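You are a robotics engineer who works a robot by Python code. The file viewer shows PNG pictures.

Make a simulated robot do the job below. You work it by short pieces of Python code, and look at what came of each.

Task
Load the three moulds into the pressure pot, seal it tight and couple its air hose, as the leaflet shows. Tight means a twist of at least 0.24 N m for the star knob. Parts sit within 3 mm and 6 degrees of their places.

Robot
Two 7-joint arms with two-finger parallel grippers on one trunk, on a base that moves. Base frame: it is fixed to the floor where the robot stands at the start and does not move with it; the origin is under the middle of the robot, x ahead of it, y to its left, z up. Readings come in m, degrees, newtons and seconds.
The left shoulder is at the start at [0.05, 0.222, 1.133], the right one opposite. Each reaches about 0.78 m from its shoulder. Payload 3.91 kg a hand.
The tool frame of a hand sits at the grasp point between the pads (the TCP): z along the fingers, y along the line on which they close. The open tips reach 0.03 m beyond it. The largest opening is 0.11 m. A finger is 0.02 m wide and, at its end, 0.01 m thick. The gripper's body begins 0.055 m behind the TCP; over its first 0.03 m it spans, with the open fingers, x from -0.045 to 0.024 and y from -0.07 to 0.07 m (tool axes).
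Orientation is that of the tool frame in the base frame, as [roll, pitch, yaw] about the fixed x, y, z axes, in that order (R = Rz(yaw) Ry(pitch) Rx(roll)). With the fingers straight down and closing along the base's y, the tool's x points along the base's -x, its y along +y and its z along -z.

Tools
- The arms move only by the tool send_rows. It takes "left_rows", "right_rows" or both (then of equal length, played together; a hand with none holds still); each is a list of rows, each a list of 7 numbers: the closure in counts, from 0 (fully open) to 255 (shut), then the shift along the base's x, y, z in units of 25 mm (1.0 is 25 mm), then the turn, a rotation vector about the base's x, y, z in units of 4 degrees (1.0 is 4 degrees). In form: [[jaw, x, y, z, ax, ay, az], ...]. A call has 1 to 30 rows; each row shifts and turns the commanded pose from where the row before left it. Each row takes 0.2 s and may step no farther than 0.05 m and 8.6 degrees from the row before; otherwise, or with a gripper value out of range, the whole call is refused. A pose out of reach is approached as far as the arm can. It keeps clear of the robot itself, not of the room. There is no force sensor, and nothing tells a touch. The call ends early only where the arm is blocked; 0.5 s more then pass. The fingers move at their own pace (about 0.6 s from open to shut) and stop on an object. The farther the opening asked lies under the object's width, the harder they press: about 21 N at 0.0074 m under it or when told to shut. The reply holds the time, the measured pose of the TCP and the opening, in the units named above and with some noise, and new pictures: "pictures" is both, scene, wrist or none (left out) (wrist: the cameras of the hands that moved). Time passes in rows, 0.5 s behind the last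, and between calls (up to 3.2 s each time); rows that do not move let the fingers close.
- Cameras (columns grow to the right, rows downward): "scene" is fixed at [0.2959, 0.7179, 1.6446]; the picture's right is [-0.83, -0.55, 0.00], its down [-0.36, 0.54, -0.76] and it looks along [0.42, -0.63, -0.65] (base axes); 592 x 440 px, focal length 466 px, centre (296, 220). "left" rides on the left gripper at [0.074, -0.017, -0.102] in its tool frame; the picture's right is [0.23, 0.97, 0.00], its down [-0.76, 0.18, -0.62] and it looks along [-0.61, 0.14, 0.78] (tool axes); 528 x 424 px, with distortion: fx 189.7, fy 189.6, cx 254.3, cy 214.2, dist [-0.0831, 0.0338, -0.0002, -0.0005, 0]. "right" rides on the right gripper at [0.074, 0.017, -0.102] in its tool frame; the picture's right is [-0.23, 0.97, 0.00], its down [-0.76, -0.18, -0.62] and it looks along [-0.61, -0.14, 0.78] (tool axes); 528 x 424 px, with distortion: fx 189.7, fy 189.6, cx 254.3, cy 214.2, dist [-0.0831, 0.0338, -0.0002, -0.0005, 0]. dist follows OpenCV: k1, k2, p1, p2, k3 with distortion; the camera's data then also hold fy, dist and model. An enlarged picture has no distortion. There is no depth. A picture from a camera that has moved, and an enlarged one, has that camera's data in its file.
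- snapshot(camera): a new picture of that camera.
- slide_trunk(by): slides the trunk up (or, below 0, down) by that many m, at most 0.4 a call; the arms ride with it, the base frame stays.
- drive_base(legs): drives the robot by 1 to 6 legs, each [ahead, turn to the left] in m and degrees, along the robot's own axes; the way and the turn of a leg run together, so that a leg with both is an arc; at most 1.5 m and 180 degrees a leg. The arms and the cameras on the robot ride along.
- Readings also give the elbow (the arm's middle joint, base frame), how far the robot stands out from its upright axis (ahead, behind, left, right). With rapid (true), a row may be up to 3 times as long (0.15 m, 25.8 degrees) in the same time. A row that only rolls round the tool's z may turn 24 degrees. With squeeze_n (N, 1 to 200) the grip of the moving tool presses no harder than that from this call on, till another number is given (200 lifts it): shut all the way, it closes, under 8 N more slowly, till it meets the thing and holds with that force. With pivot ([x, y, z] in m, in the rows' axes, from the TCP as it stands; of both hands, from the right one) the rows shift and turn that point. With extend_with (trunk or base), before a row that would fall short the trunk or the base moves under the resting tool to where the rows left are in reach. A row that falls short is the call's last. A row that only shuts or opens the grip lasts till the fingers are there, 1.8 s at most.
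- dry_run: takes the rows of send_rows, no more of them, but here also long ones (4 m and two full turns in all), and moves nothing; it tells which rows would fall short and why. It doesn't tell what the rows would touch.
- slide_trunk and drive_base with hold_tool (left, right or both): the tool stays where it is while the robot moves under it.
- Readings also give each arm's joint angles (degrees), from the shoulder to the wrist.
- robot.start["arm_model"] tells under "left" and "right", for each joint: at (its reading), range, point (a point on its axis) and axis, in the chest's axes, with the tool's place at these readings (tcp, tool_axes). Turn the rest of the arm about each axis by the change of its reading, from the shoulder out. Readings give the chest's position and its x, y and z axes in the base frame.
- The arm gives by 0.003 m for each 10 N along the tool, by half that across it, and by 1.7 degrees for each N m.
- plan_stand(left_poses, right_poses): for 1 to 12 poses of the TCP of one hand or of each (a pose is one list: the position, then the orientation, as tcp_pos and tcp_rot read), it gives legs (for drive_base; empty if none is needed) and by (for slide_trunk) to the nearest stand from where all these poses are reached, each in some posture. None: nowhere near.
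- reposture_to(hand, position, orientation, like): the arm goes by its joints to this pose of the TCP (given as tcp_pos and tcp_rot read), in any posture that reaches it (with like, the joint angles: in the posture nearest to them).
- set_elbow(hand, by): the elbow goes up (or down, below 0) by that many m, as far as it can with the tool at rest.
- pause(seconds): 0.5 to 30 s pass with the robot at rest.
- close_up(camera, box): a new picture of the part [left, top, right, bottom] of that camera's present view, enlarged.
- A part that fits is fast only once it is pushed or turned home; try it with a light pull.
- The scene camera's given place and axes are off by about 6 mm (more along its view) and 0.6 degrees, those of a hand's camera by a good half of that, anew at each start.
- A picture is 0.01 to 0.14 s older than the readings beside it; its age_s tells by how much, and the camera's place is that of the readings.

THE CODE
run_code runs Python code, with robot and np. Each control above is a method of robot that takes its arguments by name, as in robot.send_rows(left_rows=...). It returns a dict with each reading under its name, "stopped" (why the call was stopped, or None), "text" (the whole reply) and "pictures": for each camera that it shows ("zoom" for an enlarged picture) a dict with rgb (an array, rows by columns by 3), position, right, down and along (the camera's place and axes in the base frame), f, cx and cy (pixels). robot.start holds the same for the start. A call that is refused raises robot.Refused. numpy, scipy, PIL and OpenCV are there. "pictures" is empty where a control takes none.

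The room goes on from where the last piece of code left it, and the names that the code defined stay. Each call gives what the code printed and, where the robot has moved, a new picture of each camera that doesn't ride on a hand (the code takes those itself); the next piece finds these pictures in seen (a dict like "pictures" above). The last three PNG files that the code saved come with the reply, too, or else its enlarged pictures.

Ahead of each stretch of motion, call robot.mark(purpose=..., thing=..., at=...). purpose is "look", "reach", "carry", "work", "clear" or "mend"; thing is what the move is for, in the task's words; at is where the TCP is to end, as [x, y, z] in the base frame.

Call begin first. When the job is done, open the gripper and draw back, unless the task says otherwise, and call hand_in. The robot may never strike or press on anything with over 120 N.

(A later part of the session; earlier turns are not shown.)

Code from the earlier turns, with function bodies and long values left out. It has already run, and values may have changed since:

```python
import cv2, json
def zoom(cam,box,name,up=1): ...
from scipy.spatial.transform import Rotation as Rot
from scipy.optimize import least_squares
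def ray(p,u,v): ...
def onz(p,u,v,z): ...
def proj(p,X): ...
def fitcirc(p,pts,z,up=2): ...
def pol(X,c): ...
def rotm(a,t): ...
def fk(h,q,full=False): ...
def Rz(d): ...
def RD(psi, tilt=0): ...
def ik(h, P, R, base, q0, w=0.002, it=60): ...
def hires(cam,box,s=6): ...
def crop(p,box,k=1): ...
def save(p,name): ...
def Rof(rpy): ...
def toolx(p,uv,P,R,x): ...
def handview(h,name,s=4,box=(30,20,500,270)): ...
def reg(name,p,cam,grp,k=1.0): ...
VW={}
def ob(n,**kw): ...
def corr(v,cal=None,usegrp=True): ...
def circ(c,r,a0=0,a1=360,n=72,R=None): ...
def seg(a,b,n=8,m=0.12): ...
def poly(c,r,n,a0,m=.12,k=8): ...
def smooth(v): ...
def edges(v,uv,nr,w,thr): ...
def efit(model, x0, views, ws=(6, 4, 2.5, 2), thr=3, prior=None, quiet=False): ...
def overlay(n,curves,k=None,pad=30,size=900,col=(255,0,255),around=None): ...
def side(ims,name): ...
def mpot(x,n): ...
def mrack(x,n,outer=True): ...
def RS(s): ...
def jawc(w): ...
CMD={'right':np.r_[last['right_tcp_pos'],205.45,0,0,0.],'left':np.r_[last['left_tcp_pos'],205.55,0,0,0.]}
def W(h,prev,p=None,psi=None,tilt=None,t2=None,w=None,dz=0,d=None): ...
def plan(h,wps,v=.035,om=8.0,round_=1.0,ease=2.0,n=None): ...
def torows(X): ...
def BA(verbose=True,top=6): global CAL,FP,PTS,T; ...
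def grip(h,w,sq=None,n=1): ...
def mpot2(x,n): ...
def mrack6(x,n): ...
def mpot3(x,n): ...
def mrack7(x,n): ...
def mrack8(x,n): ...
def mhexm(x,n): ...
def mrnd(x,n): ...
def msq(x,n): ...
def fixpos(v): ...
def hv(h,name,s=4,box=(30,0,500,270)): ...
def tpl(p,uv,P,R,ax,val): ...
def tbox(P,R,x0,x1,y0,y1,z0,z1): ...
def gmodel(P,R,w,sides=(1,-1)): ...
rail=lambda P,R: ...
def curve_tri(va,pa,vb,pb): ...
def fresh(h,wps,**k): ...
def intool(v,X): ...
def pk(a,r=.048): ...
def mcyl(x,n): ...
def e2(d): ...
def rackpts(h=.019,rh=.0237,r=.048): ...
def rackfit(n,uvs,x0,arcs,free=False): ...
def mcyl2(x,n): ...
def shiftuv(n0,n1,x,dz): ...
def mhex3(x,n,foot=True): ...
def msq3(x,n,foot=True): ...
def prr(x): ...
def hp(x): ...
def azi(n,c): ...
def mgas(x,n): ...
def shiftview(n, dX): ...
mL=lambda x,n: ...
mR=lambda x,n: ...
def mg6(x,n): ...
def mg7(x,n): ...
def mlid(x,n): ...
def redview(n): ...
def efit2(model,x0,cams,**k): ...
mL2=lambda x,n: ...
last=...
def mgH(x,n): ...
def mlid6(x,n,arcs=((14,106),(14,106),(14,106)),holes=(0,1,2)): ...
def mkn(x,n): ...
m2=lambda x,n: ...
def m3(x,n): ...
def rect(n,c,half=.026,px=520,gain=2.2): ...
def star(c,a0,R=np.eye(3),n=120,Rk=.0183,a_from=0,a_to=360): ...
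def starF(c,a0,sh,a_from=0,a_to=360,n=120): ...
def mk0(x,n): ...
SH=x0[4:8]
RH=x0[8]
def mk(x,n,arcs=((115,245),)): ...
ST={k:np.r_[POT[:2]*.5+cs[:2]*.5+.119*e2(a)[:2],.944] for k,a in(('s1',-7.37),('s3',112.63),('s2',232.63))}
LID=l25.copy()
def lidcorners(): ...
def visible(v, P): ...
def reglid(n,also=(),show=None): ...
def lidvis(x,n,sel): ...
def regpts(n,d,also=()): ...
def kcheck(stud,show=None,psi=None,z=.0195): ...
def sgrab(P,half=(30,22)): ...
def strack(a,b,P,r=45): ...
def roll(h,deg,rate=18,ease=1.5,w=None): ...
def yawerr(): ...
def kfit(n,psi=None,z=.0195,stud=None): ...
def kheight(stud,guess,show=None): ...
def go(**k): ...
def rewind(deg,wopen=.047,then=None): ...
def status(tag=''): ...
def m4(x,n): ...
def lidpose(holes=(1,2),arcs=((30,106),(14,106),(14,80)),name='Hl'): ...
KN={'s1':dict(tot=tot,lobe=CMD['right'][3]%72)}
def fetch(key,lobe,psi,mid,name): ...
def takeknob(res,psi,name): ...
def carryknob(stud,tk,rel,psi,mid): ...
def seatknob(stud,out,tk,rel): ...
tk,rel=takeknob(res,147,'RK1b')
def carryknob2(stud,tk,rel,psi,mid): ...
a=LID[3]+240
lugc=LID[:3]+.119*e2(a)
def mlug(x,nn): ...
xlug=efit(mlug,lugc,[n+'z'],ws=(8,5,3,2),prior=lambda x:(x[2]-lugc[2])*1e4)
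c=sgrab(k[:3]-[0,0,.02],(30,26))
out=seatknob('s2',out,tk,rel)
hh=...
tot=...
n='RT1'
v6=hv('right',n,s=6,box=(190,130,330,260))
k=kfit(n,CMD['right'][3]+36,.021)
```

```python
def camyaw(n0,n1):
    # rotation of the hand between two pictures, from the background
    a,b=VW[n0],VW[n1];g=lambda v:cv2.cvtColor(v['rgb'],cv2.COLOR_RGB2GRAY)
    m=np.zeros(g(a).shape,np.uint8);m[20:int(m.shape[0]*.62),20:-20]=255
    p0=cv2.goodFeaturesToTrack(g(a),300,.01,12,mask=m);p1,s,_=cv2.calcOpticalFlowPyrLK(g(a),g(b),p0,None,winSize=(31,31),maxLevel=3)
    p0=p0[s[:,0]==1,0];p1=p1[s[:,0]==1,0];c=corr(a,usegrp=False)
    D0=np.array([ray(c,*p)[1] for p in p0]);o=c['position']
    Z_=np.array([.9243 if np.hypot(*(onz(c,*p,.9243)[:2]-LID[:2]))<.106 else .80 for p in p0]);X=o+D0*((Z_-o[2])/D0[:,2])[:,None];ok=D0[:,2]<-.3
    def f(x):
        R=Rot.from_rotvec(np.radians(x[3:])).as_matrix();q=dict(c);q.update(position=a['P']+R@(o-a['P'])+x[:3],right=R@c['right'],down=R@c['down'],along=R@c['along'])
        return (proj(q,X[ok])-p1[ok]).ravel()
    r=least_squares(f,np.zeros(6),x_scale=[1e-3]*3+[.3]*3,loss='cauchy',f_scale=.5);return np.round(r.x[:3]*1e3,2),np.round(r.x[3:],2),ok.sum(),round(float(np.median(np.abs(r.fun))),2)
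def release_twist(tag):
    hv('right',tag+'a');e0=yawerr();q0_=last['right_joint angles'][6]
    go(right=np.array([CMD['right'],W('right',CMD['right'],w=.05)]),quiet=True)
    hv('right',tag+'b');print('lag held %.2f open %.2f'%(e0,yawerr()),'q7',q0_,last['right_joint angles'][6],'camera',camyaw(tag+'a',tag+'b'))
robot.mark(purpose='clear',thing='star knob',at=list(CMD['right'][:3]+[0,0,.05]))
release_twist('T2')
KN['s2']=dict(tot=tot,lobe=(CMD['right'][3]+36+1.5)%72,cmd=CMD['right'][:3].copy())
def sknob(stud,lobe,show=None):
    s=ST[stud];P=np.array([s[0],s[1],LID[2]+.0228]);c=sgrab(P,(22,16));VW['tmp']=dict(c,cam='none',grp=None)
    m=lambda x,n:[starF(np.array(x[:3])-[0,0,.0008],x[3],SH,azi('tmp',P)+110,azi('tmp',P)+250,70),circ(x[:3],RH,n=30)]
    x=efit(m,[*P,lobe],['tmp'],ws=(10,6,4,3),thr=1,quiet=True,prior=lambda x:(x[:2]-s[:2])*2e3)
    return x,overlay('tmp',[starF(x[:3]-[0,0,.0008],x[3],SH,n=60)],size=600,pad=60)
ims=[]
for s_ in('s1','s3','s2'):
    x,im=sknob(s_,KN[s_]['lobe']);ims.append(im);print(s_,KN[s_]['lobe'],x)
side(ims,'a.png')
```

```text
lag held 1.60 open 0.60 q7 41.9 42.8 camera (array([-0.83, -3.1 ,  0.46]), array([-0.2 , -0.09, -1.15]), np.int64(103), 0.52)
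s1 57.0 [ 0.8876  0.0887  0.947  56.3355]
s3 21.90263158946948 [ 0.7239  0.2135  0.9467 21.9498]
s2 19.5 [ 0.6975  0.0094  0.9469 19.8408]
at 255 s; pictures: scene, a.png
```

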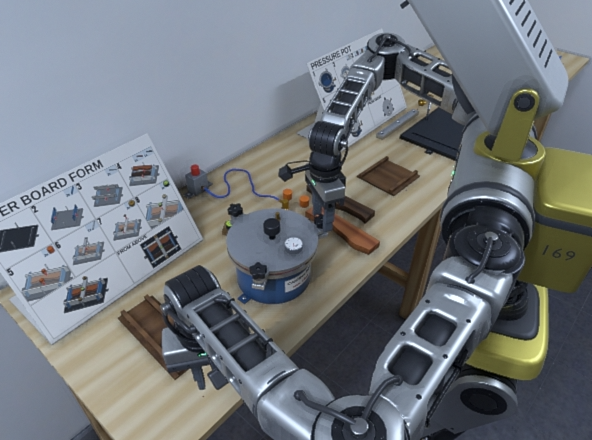

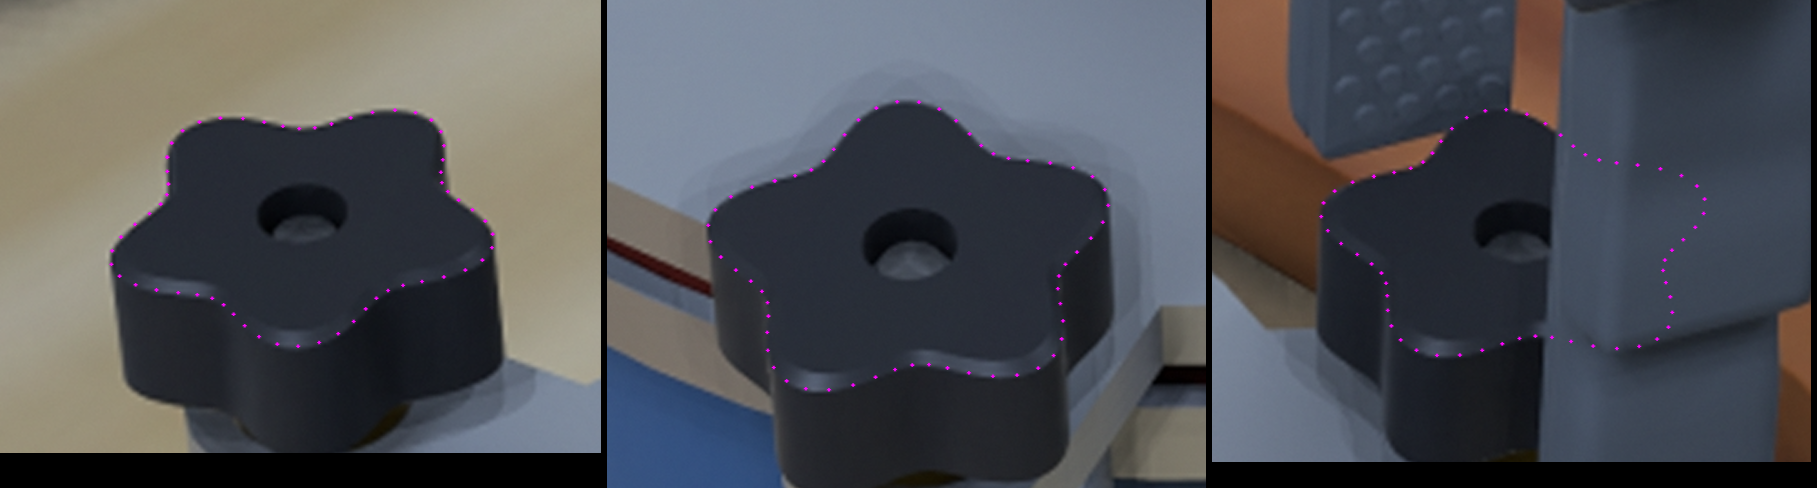

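```python
def visit(stud,psi,via=None):
    c=KN[stud]['cmd'].copy();c[2]=.9668
    robot.mark(purpose='reach',thing='star knob',at=list(c))
    a=CMD['right'][:3];u=(c-a)/np.linalg.norm(c-a)
    X=plan('right',[dict(dz=.035,v=.025),dict(p=[*(a+.03*u)[:2],1.018]),dict(p=[*(c-.02*u)[:2],1.018],psi=psi),dict(p=[c[0],c[1],1.0],v=.025),dict(p=c,v=.018)],v=.035,round_=.7)
    r=go(dry=True,right=X)
    if 'every row' not in r['text']:return
    go(right=X);e=yawerr()
    n='V'+stud;v6=hv('right',n,s=6,box=(190,130,330,260))
    x,_=sknob(stud,KN[stud]['lobe'])
    c0=corr(v6,usegrp=False);p=v6['P']+v6['R']@[0,0,.0205]
    k=efit(lambda x,nn:mk(x,nn,((125,235),))[1:]+[circ(x[:3],RH,azi(nn,x)+95,azi(nn,x)+265,20)],[*p,KN[stud]['lobe']],[n],ws=(12,8,4,2),thr=2,quiet=True,prior=lambda x:(x[2]-p[2])*2e3)
    t=intool(v6,k[:3]);print('knob in tool',t*1e3,'yaw',k[3],'open lag',e)
    save(overlay(n,[starF(k[:3]-[0,0,.0008],k[3],SH,n=60)],size=700,pad=160),'a.png');return e,t
o3=visit('s3',57.6)
```

```text
12 rows; every row is in reach
right t 257.5 cmd [  0.7255   0.2128   0.9668  57.6      0.       0.     139.3013] err mm [-1.2 -0.4  1.1] deg [-0.16 -0.25  0.6 ] w 0.0501 q [92.6, -12.0, -101.8, 63.9, -82.3, 80.2, 28.7] elb [0.6891, -0.069, 1.2053] chest 1.1956
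knob in tool [-0.7202 -1.2283 20.5935] yaw 22.039641770583202 open lag 0.5999986292159744
at 258 s; pictures: scene, a.png
```

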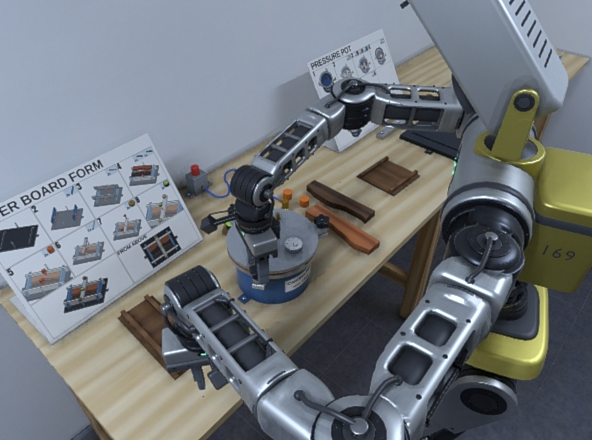

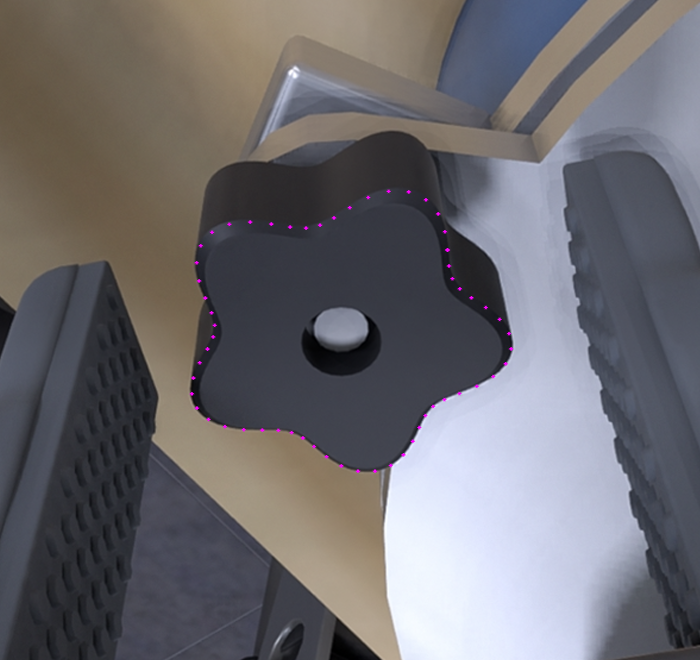

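```python
def tighten(stud,o,first,step,tag):
    e,t=o;d=Rof(last['right_tcp_rot'])@[t[0],t[1],0]
    robot.mark(purpose='work',thing='star knob',at=list(CMD['right'][:3]+d))
    a=CMD['right'].copy();b=W('right',a,d=[d[0],d[1],0],w=.042);c=W('right',b,w=0.)
    go(right=np.array([a,b,c]),quiet=True);status('gripped');w0=last['right_grip_width'];tot=KN[stud]['tot']
    for i in range(10):
        s=first if i==0 else step
        go(right=roll('right',-s,rate=10,ease=1),quiet=True);tot+=s;status(tot)
        if yawerr()-e>.85 or last['stopped'] or abs(last['right_grip_width']-w0)>.0003:break
    KN[stud]['lobe']=(KN[stud]['lobe']-(tot-KN[stud]['tot'])+.8)%72;KN[stud]['tot']=tot
    H=lidpose(holes=(),arcs=((30,90),(30,90),(30,90)))
tighten('s3',o3,10,8,'T3')
```

```text
gripped psi 57.6 lag 0.60 w 0.0333 q7 28.8 z err 1.0
1426 psi 47.6 lag 0.60 w 0.0333 q7 38.7 z err 0.9
1434 psi 39.6 lag 0.90 w 0.0333 q7 46.4 z err 0.9
1442 psi 31.6 lag 0.60 w 0.0333 q7 54.6 z err 0.9
1450 psi 23.6 lag 1.00 w 0.0333 q7 62.1 z err 0.9
1458 psi 15.6 lag 1.30 w 0.0333 q7 69.8 z err 0.9
1466 psi 7.6 lag 1.40 w 0.0331 q7 77.7 z err 0.8
1474 psi -0.4 lag 1.80 w 0.0334 q7 85.4 z err 0.6
lid dz mm -0.06 tilt [0.   0.01]
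at 263 s; pictures: scene, 1208_zoom.png, 1209_zoom.png, 1210_zoom.png
```

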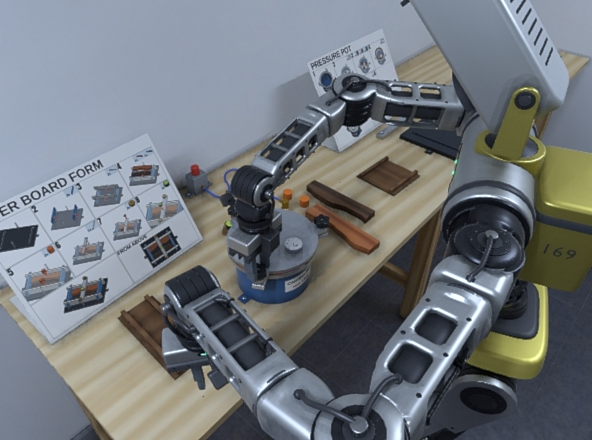

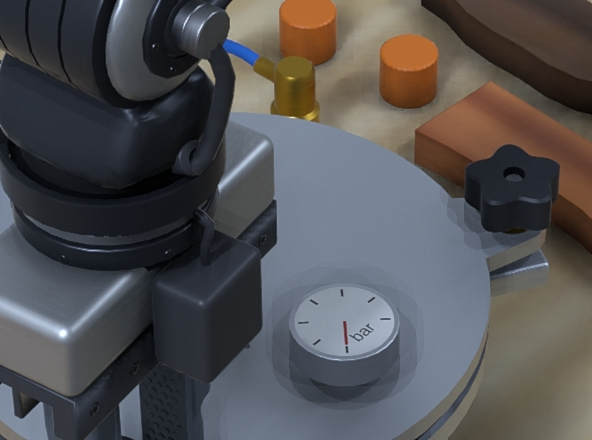

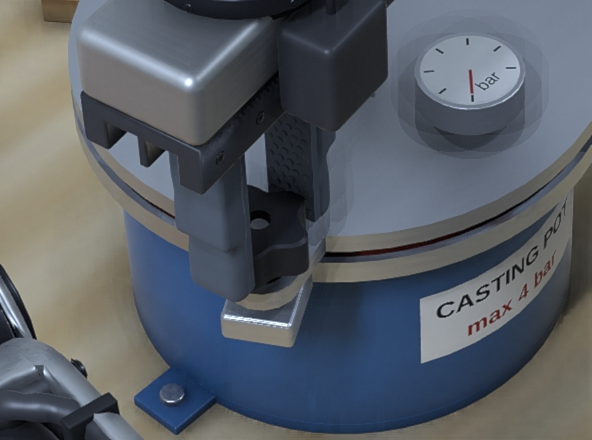

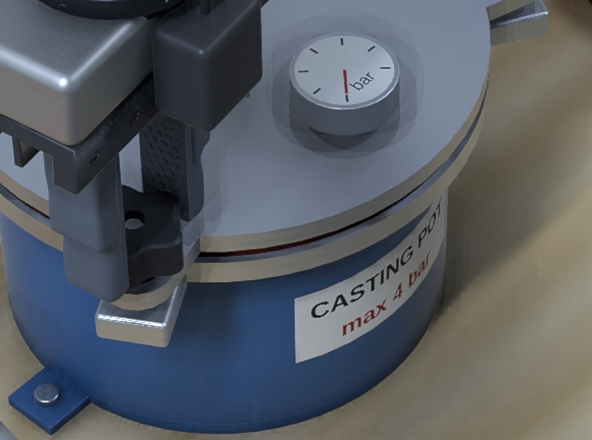

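```python
robot.mark(purpose='clear',thing='star knob',at=list(CMD['right'][:3]+[0,0,.05]))
release_twist('T3')
KN['s1']['lobe']=56.3
o1=visit('s1',19.7)
if o1 and np.hypot(*o1[1][:2])<.003: tighten('s1',o1,5,5,'T1')
zoom('scene',[210,170,340,305],'b.png',2);
```

```text
lag held 1.80 open 0.70 q7 85.4 86.3 camera (array([ 0.08, -1.07,  0.37]), array([-0.13, -0.47, -0.78]), np.int64(125), 2.2)
12 rows; every row is in reach
right t 266.5 cmd [  0.8883   0.0878   0.9668  19.7      0.       0.     139.3013] err mm [ 1.8  0.8 -0.6] deg [-0.35  0.09  0.3 ] w 0.0505 q [90.9, 1.8, -102.9, 47.0, -80.6, 81.5, 36.1] elb [0.7139, -0.1338, 1.1995] chest 1.1985
knob in tool [-1.9919 -0.2169 20.4243] yaw 56.342317817245 open lag 0.30052260877020376
gripped psi 19.7 lag 0.40 w 0.0329 q7 36.9 z err 0.2
1469 psi 14.7 lag 2.00 w 0.0331 q7 40.5 z err 0.1
lid dz mm -0.02 tilt [ 0.02 -0.02]
at 268 s; pictures: scene, a.png, b.png
```

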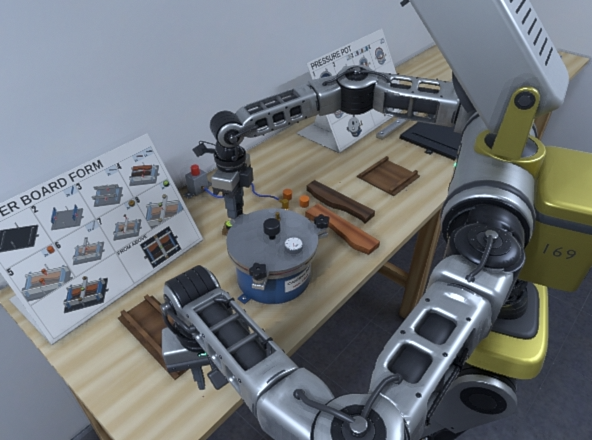

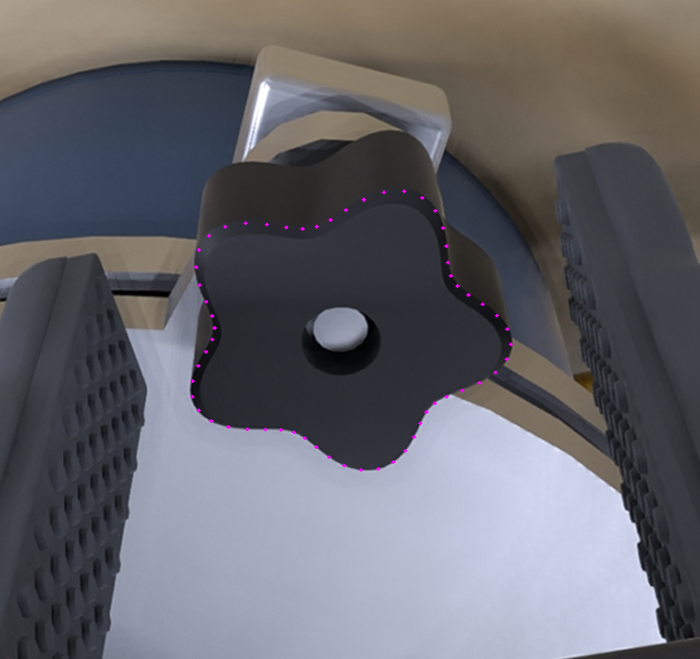

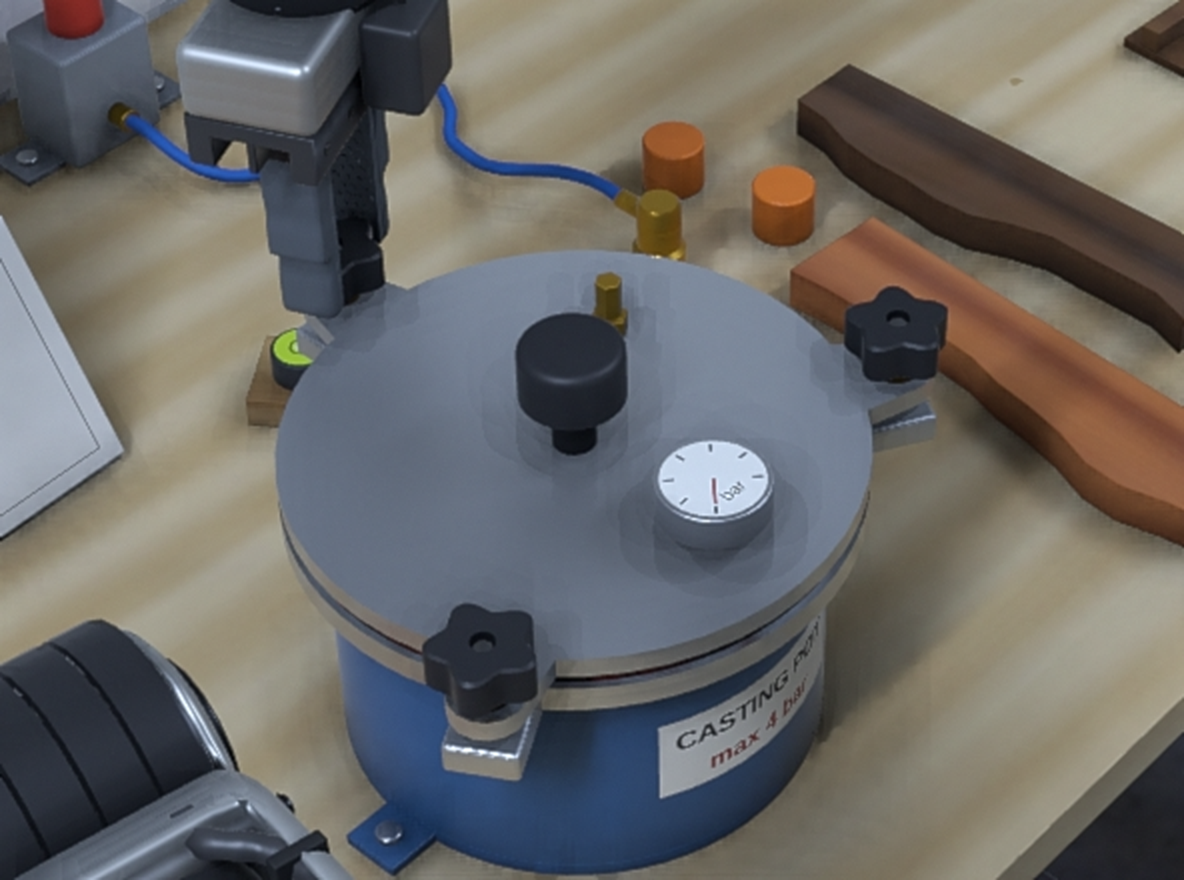

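```python
zoom('scene',[335,85,409,150],'leafA.png',2)
zoom('scene',[322,75,382,125],'leafB.png',2)
```

```text
at 268 s; pictures: leafA.png, leafB.png
```

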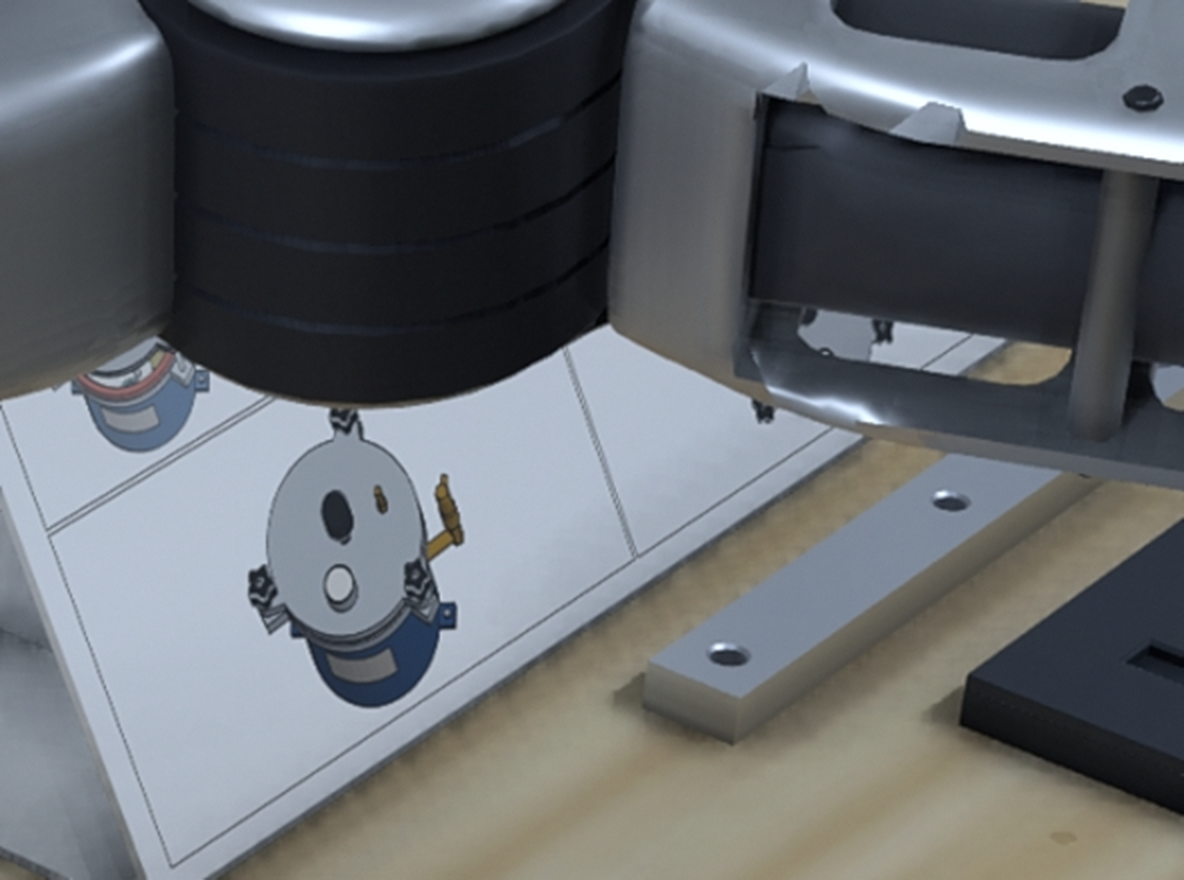

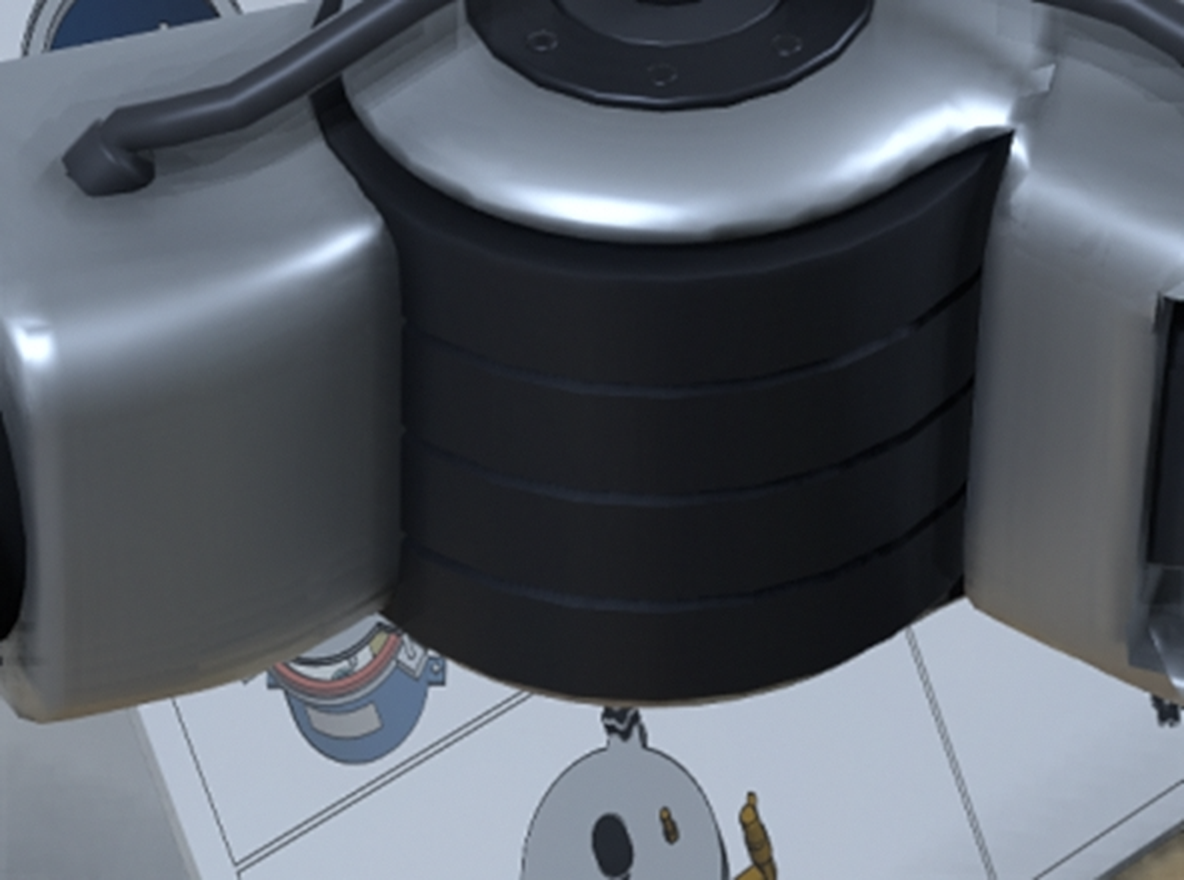

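```python
save(VW['zs1'],'a.png');save(VW['zs2'],'b.png');save(VW['zr1'],'c.png')
```

```text
at 268 s; pictures: a.png, b.png, c.png
```

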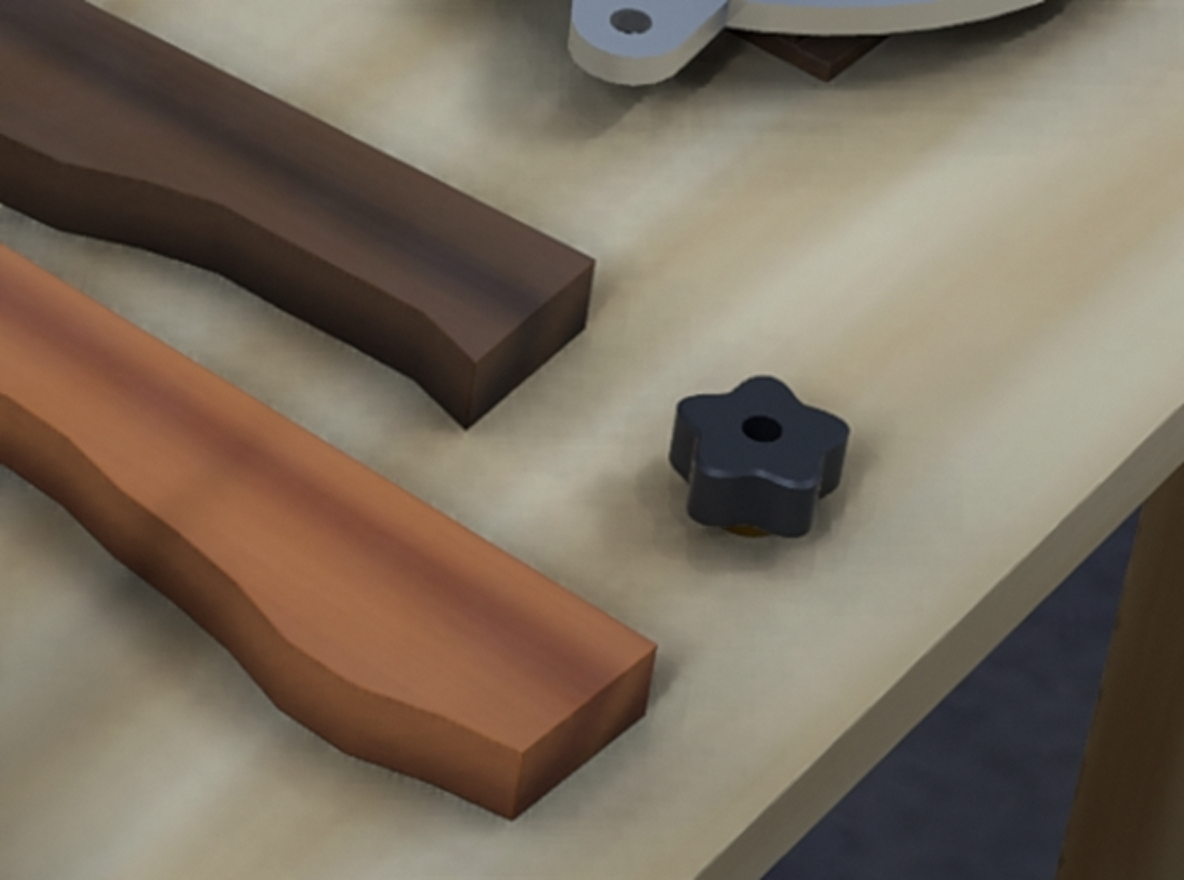

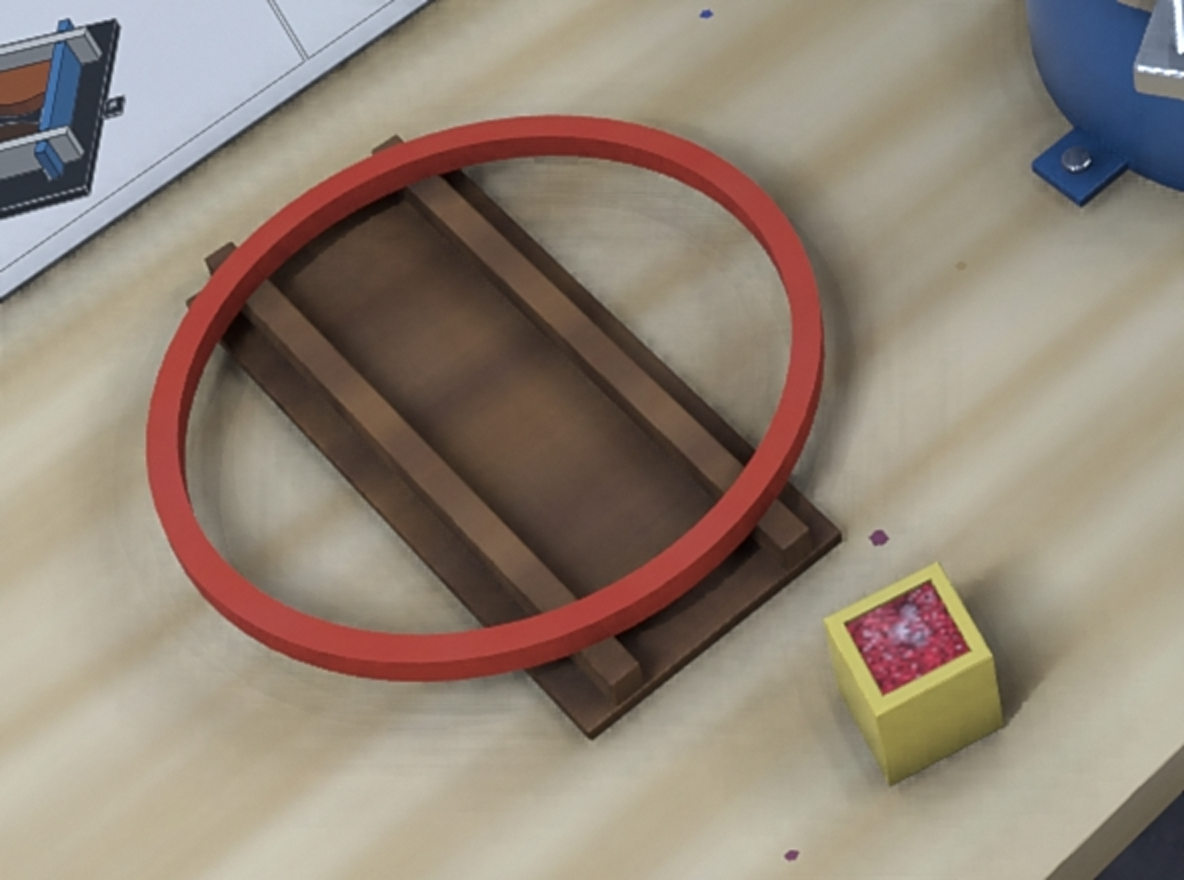

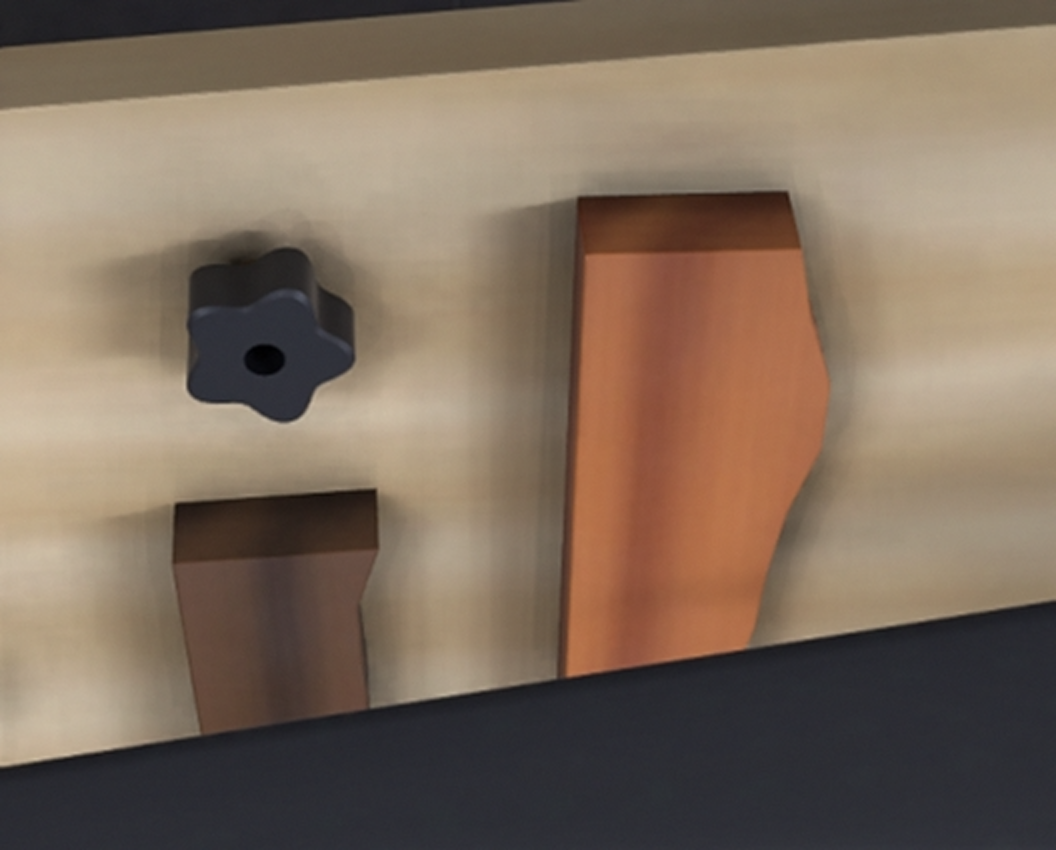

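```python
save(crop(VW['H0'],[0,0,2283,1743],.85),'a.png');save(VW['Zcoup'],'b.png')
C0=PTS['coup'];I0=PTS['inlet']
ims=[]
for n in ['R4','R7','R15','R21','R22','R27','R43','R45','Vs1']:
    c=corr(VW[n]);print(n,np.round(c['position'],3),np.round(proj(c,np.array([C0,I0]))).tolist(),c['rgb'].shape, round(c['f']))
```

```text
R4 [0.848 0.08  1.125] [[1655.0, -196.0], [1336.0, 256.0]] (1140, 1965, 3) 759
R7 [ 0.989 -0.004  1.005] [[767.0, 951.0], [370.0, 883.0]] (1140, 1965, 3) 759
R15 [ 0.674 -0.181  1.235] [[138.0, 688.0], [302.0, 622.0]] (975, 1159, 3) 759
R21 [0.829 0.156 1.109] [[1529.0, 739.0], [1308.0, 740.0]] (1140, 1965, 3) 759
R22 [0.826 0.156 1.098] [[1561.0, 746.0], [1332.0, 746.0]] (1140, 1965, 3) 759
R27 [0.821 0.045 1.096] [[288.0, 143.0], [662.0, 94.0]] (1140, 1965, 3) 759
R43 [0.684 0.145 1.076] [[-1017.0, -544.0], [-338.0, -213.0]] (1140, 1965, 3) 759
R45 [ 0.665 -0.062  1.095] [[271.0, 569.0], [561.0, 719.0]] (1140, 1965, 3) 759
Vs1 [0.967 0.102 1.072] [[1235.0, 304.0], [841.0, 504.0]] (799, 866, 3) 1138
at 268 s; pictures: a.png, b.png
```

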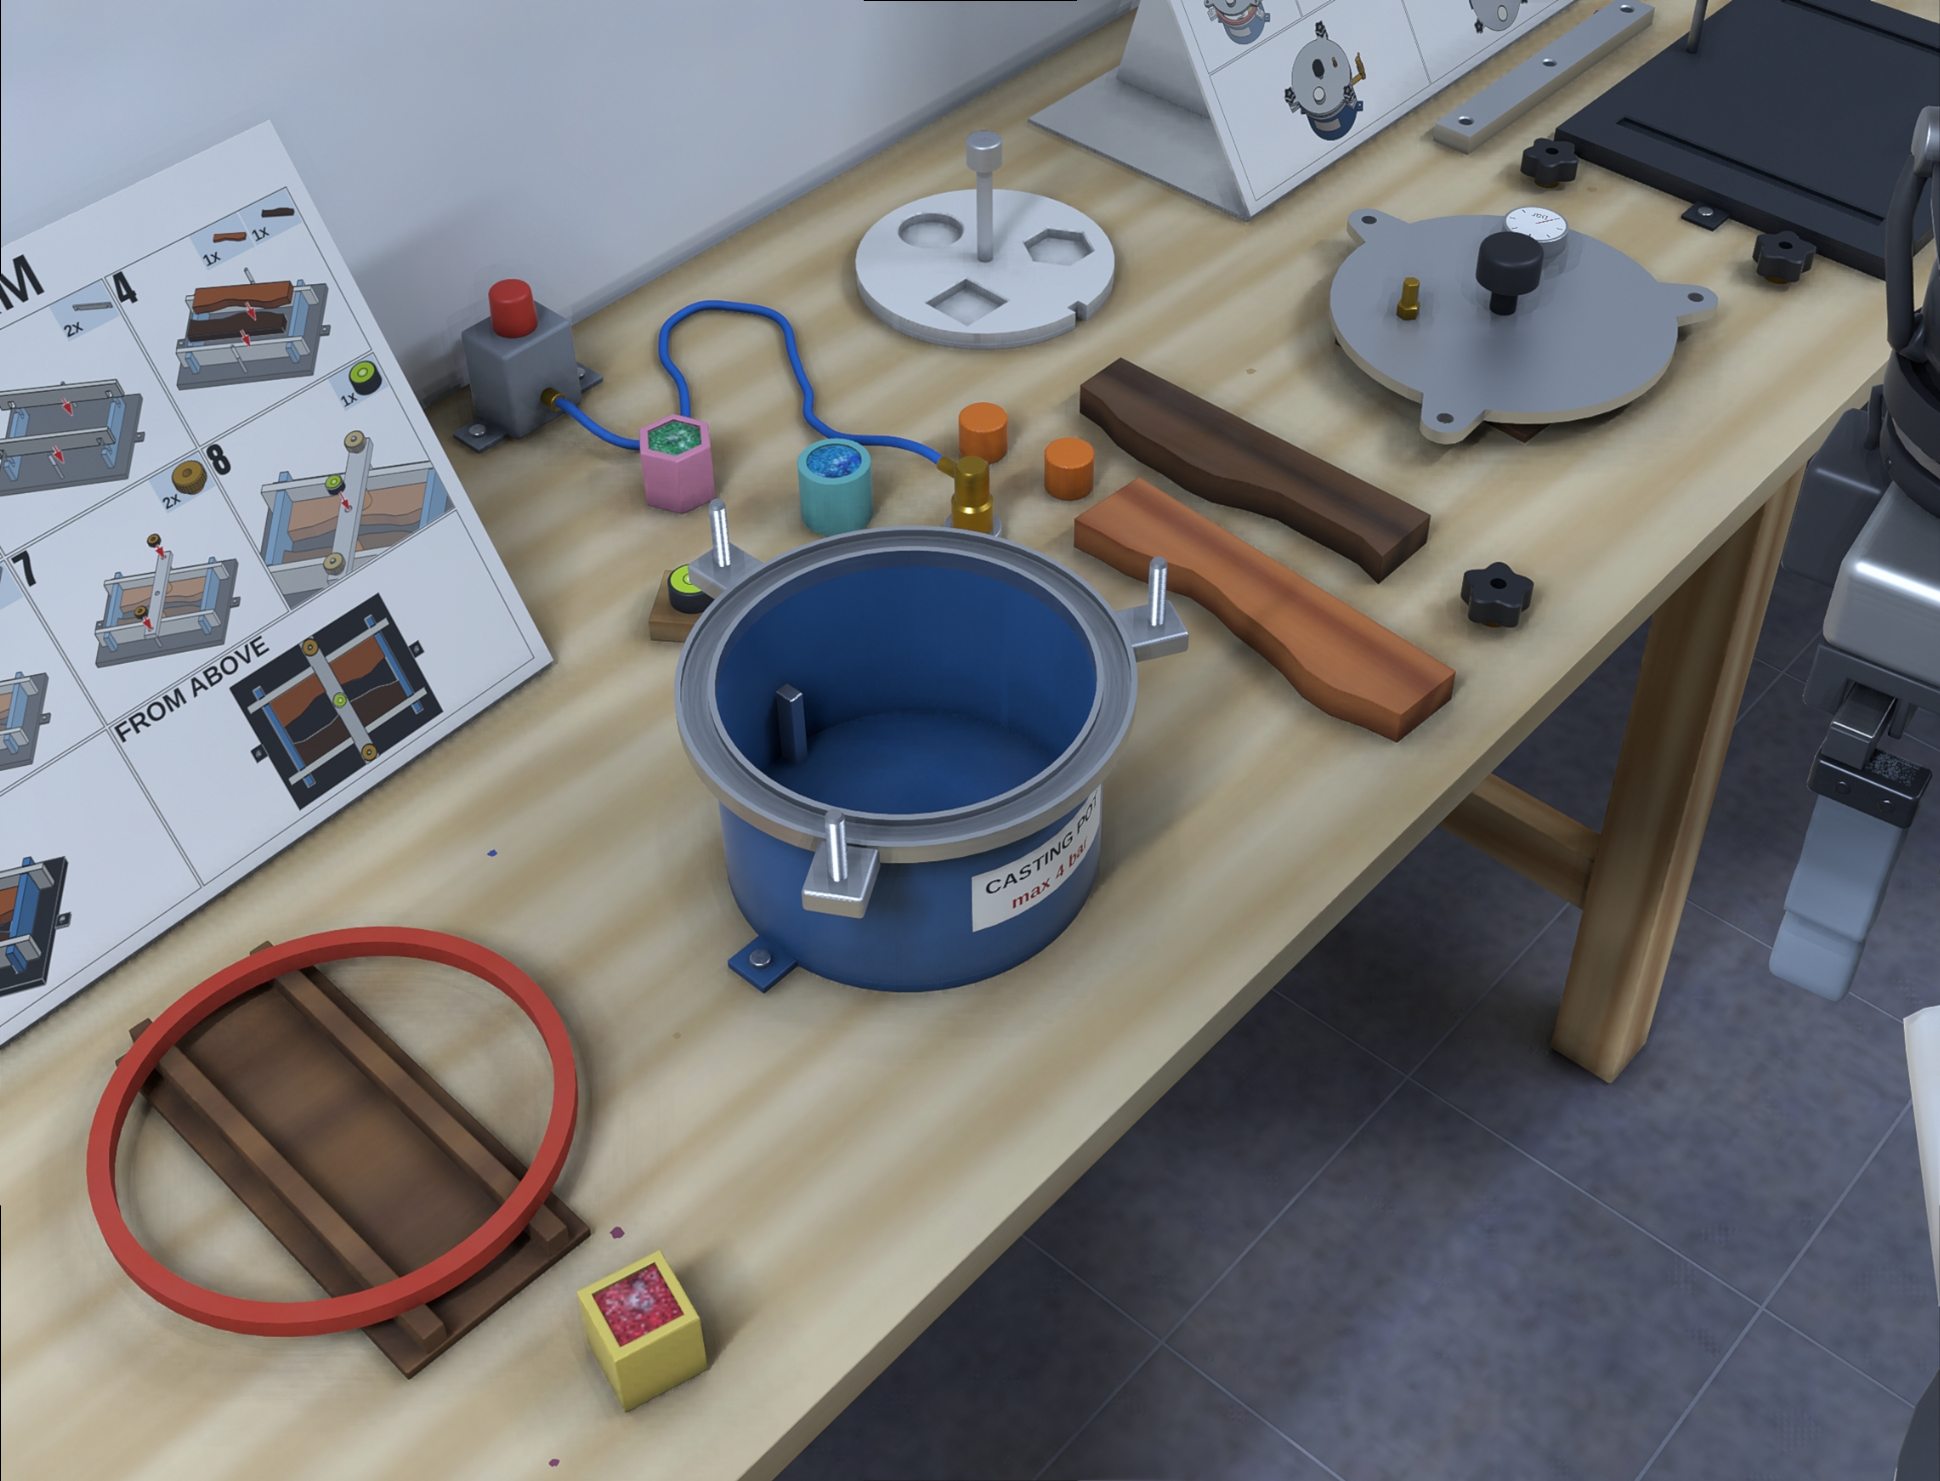

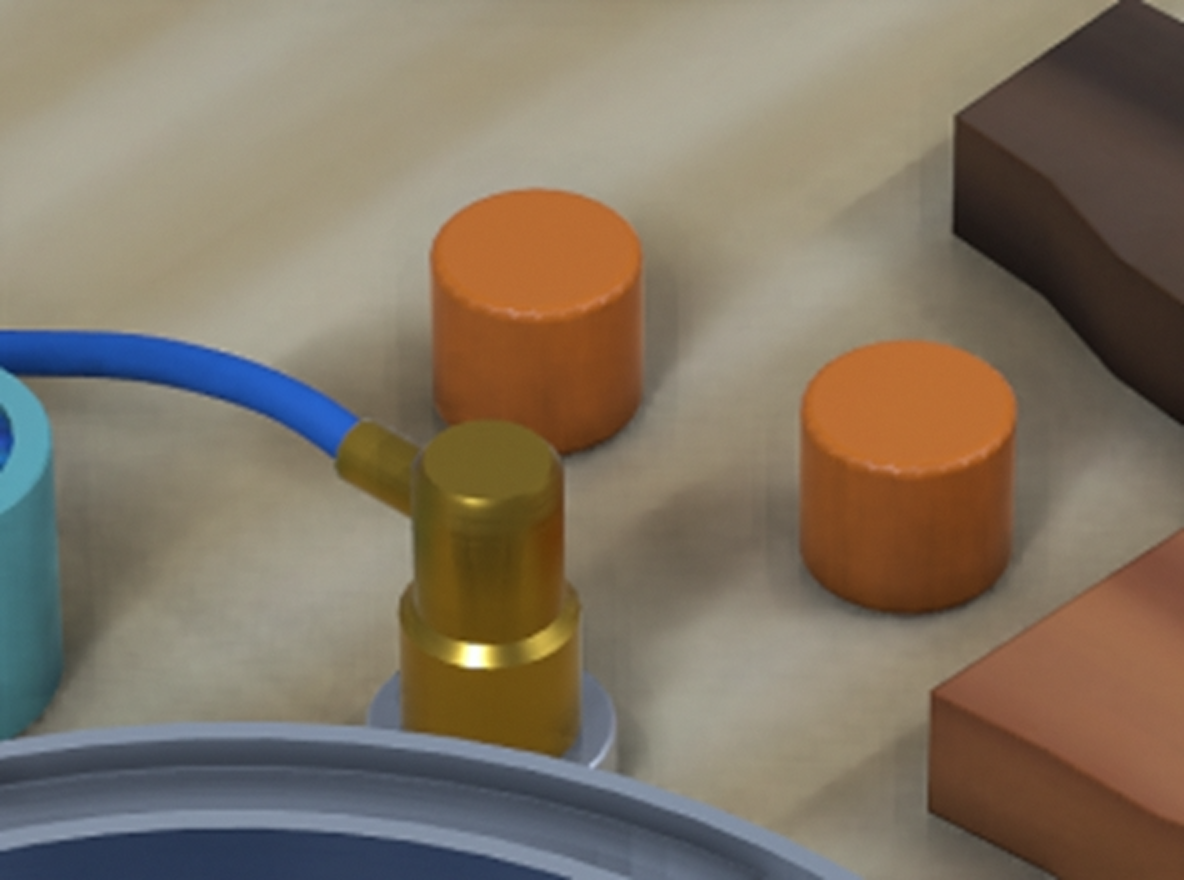

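```python
def around(n,P,half,size=640):
    c=corr(VW[n]) if isinstance(n,str) else n
    uv=proj(c,P)[0];d=np.dot(np.array(P)-c['position'],c['along']);r=half*c['f']/d
    return crop(c,[uv[0]-r,uv[1]-r,uv[0]+r,uv[1]+r],size/2/r)
def gam(p,g=.7):
    a=p['rgb'] if isinstance(p,dict) else p
    return (255*(a/255.)**g).astype(np.uint8)
side([gam(around(n,I0-[0,0,.02],.06)) for n in ['R7','R15','R45']],'a.png')
side([gam(around(n,C0-[0,0,.02],.06)) for n in ['R7','R15','R45']],'b.png')
side([gam(around(n,C0-[0,0,.02],.06)) for n in ['R27','R21','R22']],'c.png')
```

```text
at 268 s; pictures: a.png, b.png, c.png
```

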